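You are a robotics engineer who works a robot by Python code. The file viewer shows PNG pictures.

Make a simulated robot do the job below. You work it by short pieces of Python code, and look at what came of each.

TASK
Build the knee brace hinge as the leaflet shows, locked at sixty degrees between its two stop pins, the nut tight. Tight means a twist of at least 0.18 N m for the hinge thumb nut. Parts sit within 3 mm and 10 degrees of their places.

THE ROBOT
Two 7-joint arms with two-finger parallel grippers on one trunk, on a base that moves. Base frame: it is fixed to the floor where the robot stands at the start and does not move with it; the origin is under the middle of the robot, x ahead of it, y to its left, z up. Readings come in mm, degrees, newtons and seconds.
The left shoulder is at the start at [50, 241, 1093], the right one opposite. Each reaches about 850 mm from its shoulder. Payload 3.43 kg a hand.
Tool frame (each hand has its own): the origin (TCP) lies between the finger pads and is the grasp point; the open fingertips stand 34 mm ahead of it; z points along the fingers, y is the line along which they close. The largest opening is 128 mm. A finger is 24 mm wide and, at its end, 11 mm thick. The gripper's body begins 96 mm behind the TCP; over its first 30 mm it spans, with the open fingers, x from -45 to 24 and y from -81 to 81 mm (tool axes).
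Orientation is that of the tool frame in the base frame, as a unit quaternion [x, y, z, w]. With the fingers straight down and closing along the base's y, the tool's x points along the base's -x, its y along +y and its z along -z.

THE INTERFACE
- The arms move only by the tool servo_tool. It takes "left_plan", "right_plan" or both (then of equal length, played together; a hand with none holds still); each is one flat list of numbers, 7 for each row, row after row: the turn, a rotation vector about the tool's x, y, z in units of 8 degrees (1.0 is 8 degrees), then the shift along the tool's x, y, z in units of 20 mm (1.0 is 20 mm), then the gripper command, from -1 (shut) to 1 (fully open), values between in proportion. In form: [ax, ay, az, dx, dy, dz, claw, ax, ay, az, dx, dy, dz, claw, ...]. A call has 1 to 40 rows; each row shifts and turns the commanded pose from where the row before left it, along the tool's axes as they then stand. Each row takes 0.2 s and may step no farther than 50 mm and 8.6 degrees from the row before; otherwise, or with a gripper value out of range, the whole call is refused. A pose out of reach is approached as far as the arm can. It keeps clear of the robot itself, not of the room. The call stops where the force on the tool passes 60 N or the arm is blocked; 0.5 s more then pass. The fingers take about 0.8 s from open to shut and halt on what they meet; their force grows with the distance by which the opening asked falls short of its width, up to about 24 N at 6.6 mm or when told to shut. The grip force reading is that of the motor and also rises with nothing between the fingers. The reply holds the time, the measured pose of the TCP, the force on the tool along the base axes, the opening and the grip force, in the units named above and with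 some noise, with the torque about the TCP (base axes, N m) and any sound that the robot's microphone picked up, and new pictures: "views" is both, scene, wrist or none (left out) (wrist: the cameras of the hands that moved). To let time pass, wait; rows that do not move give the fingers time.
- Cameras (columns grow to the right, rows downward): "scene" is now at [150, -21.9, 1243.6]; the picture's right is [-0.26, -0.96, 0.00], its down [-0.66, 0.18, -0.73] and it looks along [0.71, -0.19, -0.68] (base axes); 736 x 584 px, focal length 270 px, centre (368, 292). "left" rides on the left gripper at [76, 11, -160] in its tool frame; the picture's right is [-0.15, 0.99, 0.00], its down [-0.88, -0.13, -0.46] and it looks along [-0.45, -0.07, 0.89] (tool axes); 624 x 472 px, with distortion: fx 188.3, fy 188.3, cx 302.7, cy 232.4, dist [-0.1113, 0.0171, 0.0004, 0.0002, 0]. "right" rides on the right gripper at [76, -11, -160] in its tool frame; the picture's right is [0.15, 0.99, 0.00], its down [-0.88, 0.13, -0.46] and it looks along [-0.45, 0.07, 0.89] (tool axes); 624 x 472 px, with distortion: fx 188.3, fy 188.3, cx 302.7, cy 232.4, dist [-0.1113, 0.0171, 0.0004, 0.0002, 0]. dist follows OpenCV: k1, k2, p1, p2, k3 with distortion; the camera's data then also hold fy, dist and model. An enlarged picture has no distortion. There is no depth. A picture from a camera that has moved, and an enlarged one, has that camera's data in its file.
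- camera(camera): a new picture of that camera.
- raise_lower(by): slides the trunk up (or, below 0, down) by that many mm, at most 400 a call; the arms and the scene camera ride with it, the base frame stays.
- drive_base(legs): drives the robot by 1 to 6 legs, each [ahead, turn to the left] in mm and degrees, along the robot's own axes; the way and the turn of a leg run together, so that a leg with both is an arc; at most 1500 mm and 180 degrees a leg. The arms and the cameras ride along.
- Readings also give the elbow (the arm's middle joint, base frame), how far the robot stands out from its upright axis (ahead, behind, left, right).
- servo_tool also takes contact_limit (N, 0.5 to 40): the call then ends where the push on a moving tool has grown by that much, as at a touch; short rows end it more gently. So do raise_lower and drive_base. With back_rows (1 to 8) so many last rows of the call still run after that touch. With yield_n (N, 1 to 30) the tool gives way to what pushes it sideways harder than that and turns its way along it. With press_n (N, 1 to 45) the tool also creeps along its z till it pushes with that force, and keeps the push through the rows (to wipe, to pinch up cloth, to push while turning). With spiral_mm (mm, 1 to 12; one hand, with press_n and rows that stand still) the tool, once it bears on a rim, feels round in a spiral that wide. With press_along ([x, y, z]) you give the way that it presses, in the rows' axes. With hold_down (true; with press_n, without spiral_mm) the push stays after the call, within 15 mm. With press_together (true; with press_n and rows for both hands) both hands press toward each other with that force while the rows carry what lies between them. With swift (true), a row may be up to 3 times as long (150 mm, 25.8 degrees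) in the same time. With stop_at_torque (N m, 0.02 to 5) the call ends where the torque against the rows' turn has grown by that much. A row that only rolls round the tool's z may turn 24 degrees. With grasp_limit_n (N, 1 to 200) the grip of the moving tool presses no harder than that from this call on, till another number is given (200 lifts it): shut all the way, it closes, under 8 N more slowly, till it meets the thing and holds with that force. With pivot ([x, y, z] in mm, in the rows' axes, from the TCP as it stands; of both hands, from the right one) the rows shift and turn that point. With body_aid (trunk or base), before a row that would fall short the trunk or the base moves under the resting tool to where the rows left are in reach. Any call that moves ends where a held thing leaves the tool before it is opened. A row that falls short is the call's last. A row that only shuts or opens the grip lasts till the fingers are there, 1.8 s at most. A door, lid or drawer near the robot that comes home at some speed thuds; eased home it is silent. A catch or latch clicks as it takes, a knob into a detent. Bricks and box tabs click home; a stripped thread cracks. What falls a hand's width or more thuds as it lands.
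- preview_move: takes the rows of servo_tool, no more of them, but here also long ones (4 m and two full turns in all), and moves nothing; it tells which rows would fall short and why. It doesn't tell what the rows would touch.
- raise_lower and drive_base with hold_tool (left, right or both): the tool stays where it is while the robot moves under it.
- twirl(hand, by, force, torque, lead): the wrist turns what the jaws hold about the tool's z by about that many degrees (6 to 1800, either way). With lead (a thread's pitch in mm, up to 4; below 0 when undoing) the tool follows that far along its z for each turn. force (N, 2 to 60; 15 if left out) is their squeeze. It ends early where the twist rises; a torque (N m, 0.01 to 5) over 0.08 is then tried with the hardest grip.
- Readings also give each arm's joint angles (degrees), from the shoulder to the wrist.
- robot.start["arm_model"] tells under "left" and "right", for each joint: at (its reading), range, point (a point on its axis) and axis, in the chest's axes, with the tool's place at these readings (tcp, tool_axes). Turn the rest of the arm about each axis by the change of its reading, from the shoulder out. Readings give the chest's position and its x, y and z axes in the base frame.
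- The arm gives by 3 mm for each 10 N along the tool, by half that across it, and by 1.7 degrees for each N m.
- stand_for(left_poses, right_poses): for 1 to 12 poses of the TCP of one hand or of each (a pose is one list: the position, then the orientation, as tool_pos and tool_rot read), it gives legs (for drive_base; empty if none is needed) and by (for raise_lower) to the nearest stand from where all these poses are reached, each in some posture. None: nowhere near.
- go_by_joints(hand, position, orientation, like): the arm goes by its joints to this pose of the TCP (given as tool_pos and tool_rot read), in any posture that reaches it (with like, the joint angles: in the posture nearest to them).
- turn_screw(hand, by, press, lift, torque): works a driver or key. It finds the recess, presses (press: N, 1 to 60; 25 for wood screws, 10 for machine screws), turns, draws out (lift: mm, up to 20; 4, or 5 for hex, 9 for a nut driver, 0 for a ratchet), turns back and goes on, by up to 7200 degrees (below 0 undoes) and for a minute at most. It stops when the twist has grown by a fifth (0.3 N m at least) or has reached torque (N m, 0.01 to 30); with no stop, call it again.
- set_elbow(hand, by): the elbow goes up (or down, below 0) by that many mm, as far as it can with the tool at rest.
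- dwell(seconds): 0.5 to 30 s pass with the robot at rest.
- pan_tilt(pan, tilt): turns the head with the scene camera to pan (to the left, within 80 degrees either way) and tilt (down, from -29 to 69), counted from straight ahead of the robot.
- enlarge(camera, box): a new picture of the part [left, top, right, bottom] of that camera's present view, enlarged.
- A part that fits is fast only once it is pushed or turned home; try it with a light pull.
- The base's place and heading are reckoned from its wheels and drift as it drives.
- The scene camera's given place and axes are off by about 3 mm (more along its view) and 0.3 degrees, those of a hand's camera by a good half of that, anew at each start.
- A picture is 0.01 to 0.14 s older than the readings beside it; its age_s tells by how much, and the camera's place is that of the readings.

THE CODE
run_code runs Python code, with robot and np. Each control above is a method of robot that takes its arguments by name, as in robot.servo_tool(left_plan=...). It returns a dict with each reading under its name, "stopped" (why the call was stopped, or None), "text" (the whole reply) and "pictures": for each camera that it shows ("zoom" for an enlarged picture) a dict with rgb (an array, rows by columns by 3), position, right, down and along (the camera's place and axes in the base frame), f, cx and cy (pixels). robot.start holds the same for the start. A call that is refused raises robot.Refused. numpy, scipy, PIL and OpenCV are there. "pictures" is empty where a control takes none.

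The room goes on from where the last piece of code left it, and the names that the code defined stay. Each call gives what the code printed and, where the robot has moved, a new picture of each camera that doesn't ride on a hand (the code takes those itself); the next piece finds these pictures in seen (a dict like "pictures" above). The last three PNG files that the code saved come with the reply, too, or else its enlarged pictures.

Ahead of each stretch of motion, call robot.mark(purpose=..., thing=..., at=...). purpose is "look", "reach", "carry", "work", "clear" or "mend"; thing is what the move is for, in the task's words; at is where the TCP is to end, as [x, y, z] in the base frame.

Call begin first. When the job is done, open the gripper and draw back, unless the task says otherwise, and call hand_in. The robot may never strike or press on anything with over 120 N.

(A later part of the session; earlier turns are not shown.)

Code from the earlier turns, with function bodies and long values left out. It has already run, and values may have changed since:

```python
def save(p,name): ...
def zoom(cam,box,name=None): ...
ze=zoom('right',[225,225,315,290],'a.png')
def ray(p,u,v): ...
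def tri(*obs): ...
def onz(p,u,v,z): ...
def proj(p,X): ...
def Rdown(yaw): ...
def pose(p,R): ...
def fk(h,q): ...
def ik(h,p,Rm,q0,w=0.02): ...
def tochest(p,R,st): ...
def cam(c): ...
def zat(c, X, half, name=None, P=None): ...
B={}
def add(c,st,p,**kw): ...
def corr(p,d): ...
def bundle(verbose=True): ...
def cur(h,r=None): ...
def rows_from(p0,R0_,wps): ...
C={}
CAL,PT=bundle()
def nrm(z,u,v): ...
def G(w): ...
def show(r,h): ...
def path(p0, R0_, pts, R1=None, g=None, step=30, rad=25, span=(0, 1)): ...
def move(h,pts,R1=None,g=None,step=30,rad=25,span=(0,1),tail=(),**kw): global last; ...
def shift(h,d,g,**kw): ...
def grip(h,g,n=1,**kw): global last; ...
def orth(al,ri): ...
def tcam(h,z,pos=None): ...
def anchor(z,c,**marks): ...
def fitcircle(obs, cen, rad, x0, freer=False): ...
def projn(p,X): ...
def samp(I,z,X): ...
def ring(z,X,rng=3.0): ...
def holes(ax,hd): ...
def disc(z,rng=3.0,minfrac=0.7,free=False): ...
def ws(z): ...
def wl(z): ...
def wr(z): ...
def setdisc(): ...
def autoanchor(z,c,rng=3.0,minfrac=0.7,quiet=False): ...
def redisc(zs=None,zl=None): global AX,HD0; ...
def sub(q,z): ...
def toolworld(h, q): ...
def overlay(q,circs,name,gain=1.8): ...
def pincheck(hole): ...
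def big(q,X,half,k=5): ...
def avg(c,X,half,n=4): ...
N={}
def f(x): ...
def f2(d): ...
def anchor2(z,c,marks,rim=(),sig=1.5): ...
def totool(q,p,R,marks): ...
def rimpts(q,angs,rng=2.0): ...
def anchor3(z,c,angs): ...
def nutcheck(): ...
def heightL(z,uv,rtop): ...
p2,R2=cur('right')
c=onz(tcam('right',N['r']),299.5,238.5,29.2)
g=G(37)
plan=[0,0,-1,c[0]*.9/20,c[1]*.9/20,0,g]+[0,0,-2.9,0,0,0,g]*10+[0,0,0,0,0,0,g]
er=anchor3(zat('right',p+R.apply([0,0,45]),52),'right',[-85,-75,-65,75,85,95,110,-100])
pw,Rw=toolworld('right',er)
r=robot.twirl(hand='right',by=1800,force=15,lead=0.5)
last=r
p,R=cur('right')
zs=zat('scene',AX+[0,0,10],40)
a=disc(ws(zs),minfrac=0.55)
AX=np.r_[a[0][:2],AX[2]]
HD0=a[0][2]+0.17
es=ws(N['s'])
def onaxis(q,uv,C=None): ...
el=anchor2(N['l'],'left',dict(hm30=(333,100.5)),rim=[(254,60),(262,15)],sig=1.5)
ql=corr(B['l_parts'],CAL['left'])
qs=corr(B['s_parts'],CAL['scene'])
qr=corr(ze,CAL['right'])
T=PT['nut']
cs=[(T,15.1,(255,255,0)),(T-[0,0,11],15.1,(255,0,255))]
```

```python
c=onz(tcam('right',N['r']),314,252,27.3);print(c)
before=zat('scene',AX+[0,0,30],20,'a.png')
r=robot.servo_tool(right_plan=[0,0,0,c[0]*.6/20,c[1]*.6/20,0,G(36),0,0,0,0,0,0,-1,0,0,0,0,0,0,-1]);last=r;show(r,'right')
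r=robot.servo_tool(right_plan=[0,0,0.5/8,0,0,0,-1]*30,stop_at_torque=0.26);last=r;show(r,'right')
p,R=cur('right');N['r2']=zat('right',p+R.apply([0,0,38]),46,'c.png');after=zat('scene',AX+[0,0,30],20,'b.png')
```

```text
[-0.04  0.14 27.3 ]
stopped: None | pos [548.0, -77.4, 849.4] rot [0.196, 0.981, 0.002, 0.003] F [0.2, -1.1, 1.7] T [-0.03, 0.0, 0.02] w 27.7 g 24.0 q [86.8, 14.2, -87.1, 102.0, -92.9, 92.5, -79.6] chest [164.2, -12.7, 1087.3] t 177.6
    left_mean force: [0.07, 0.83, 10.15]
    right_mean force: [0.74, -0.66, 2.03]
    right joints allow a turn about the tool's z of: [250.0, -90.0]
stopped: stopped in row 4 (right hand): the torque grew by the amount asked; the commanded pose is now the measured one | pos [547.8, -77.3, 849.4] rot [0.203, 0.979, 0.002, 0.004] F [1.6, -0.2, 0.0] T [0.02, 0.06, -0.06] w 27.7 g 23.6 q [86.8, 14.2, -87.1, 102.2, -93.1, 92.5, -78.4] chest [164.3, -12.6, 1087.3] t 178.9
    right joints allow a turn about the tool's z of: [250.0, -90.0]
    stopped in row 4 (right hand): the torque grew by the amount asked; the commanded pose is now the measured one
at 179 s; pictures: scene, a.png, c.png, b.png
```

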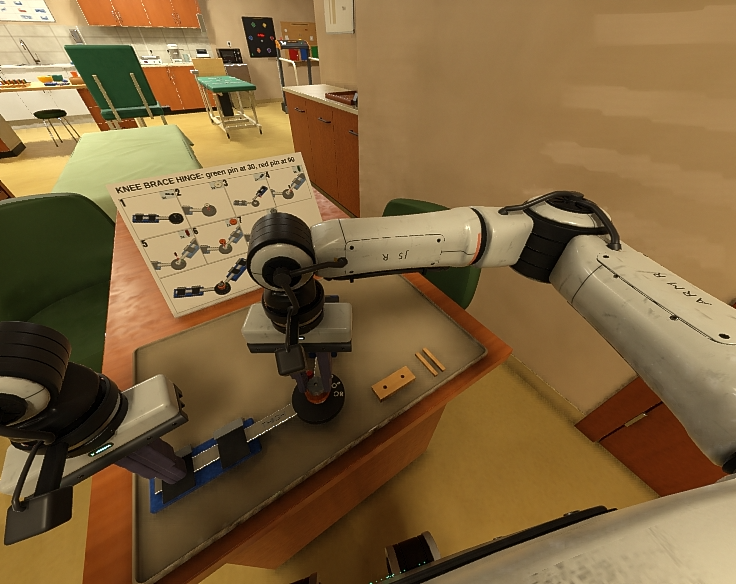

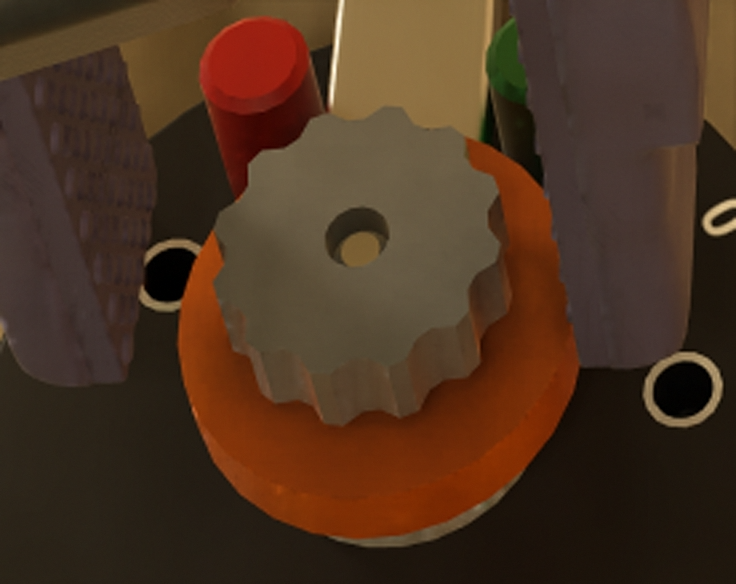

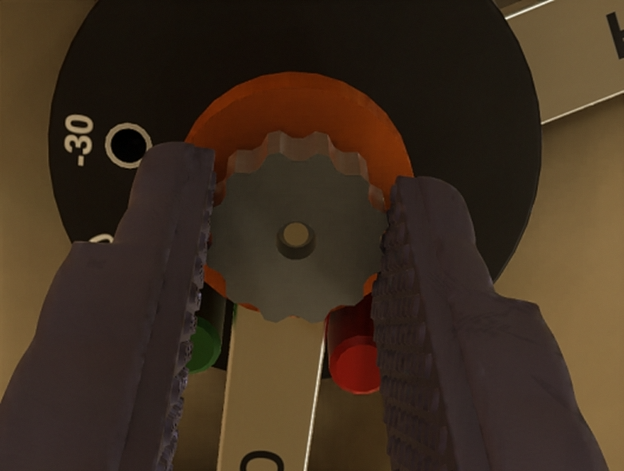

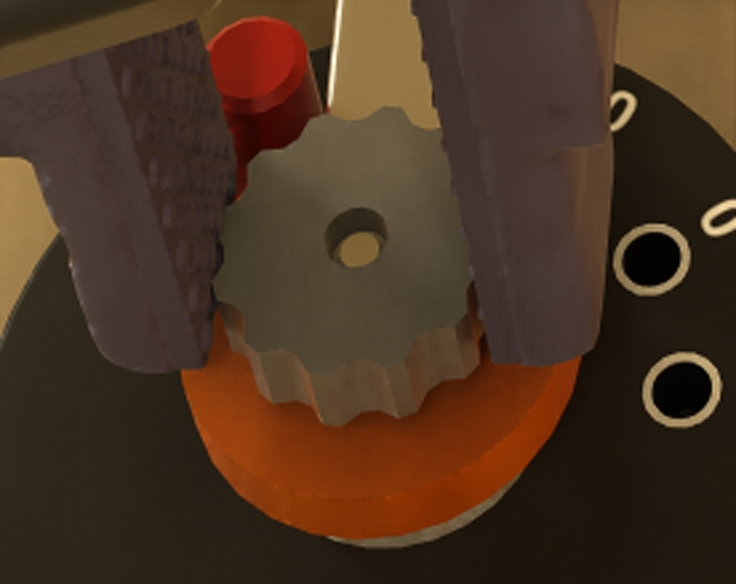

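```python
robot.mark(purpose='clear',thing='thumb nut and thigh bar',at=[500,-270,960])
r=grip('right',G(48))
pr,Rr=cur('right');pl,Rl=cur('left')
wr_=path(pr,Rr,[[pr[0],pr[1],915],[500,-270,960]],Rdown(-10),lambda s:G(48) if s<0.2 else 1.0,step=32,rad=30,span=(0.2,1))
n=len(wr_);t=np.arange(1,n+1)/n;u=0.3*t+0.7*(3*t*t-2*t**3)
wl_=[(pl+[0,30*max(0,x-0.25)/0.75,145*x],Rl,-1 if x<0.25 else 1.0) for x in u]
r=robot.servo_tool(right_plan=rows_from(pr,Rr,wr_),left_plan=rows_from(pl,Rl,wl_));last=r;show(r,'right');show(r,'left')
Z={}
Z['s']=zat('scene',AX+[5,0,16],36,'a.png');Z['l']=zat('left',AX+[0,0,18],28,'b.png');Z['all']=zat('scene',AX+[60,-20,0],170,'c.png')
```

```text
stopped: None | pos [547.3, -77.5, 849.2] rot [0.204, 0.979, 0.003, 0.005] F [-1.1, -0.3, -0.5] T [0.01, 0.01, 0.0] w 47.6 g 0.0 q [86.8, 14.3, -87.1, 102.3, -93.1, 92.5, -78.3] chest [164.2, -12.7, 1087.3] t 179.7
    left_mean force: [-0.29, 0.18, 9.72]
    right_mean force: [0.8, 0.51, -0.24]
    right joints allow a turn about the tool's z of: [250.0, -90.0]
stopped: None | pos [501.4, -269.9, 961.1] rot [0.086, 0.996, -0.001, 0.002] F [0.0, 0.0, -0.3] T [-0.03, 0.0, -0.02] w 127.5 g 0.0 q [97.6, 49.5, -77.2, 118.6, -76.6, 103.8, -108.7] chest [164.5, -13.7, 1088.0] t 182.2
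    left joints allow a turn about the tool's z of: [80.0, -260.0]
    right joints allow a turn about the tool's z of: [280.0, -60.0]
stopped: None | pos [517.4, 169.1, 962.8] rot [-0.103, 0.995, -0.002, 0.001] F [0.9, 0.1, 0.4] T [-0.05, -0.01, -0.01] w 128.0 g 0.0 q [109.0, 63.5, -86.1, 130.9, -69.8, 99.8, -88.9] chest [164.5, -13.7, 1088.0] t 182.2
    left joints allow a turn about the tool's z of: [80.0, -260.0]
    right joints allow a turn about the tool's z of: [280.0, -60.0]
at 182 s; pictures: scene, a.png, b.png, c.png
```

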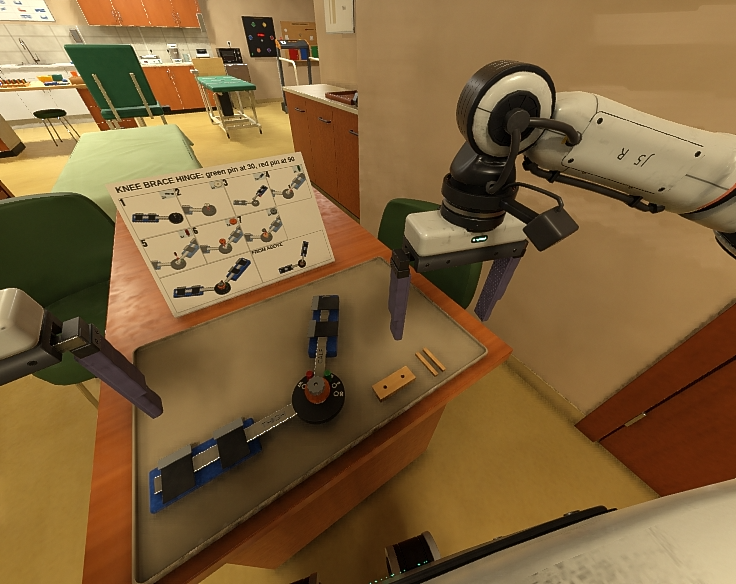

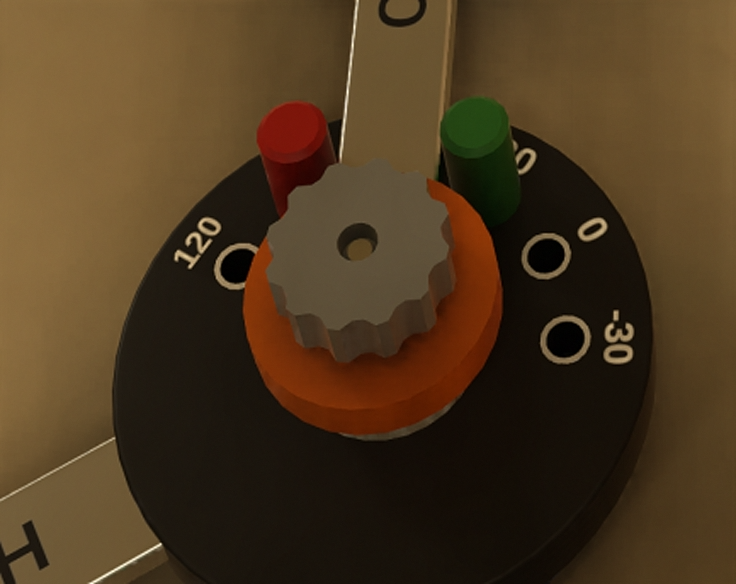

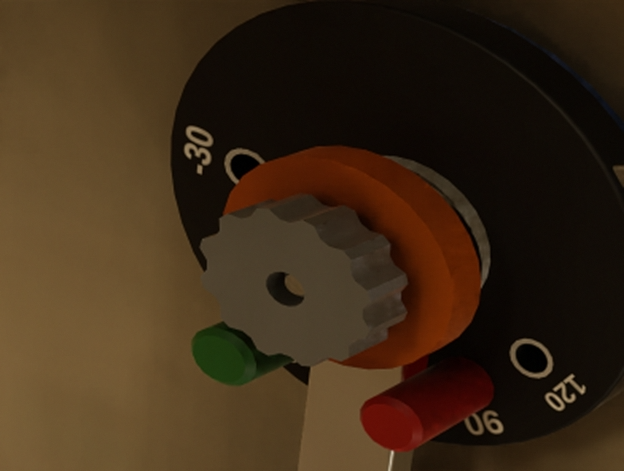

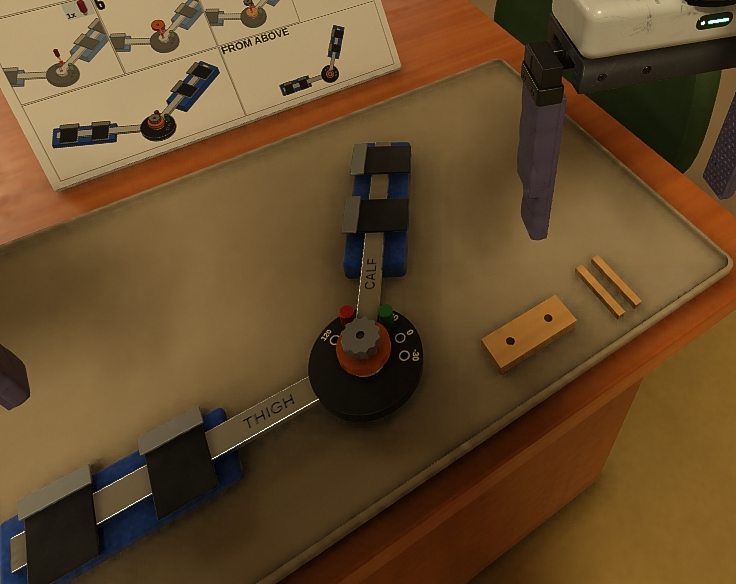

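```python
a=disc(ws(Z['s']),minfrac=0.55);print(a);AX=np.r_[a[0][:2],AX[2]];HD0=a[0][2];setdisc()
es=ws(Z['s']);qa=ws(Z['all'])
print('red',onz(es,292.5,127,AX[2]+25)-PT['h90'],'green',onz(es,476,124,AX[2]+25)-PT['h30'],'nut',onaxis(es,(357.5,242)))
c1,c2=onz(qa,357,312,798.3),onz(qa,371,176,798.3);t1,t2=onz(qa,308,377,783),onz(qa,92,494,783)
hc=np.degrees(np.arctan2(*(c2-c1)[[1,0]]));htg=np.degrees(np.arctan2(*(t1-t2)[[1,0]]));print('flexion',hc-htg,hc-HD0)
```

```text
(array([544.82, -75.68, -82.88]), ['hm30', 'h0', 'h120'], np.float64(0.056830905815104416))
red [ 0.45 -0.27 25.  ] green [-0.26 -0.62 25.  ] nut [ 0.    0.05 34.92]
flexion 61.105682671199915 61.08517607196174
at 182 s; pictures: none, as the robot has not moved
```

Request:
hand_in()

```text
Handed in.
```

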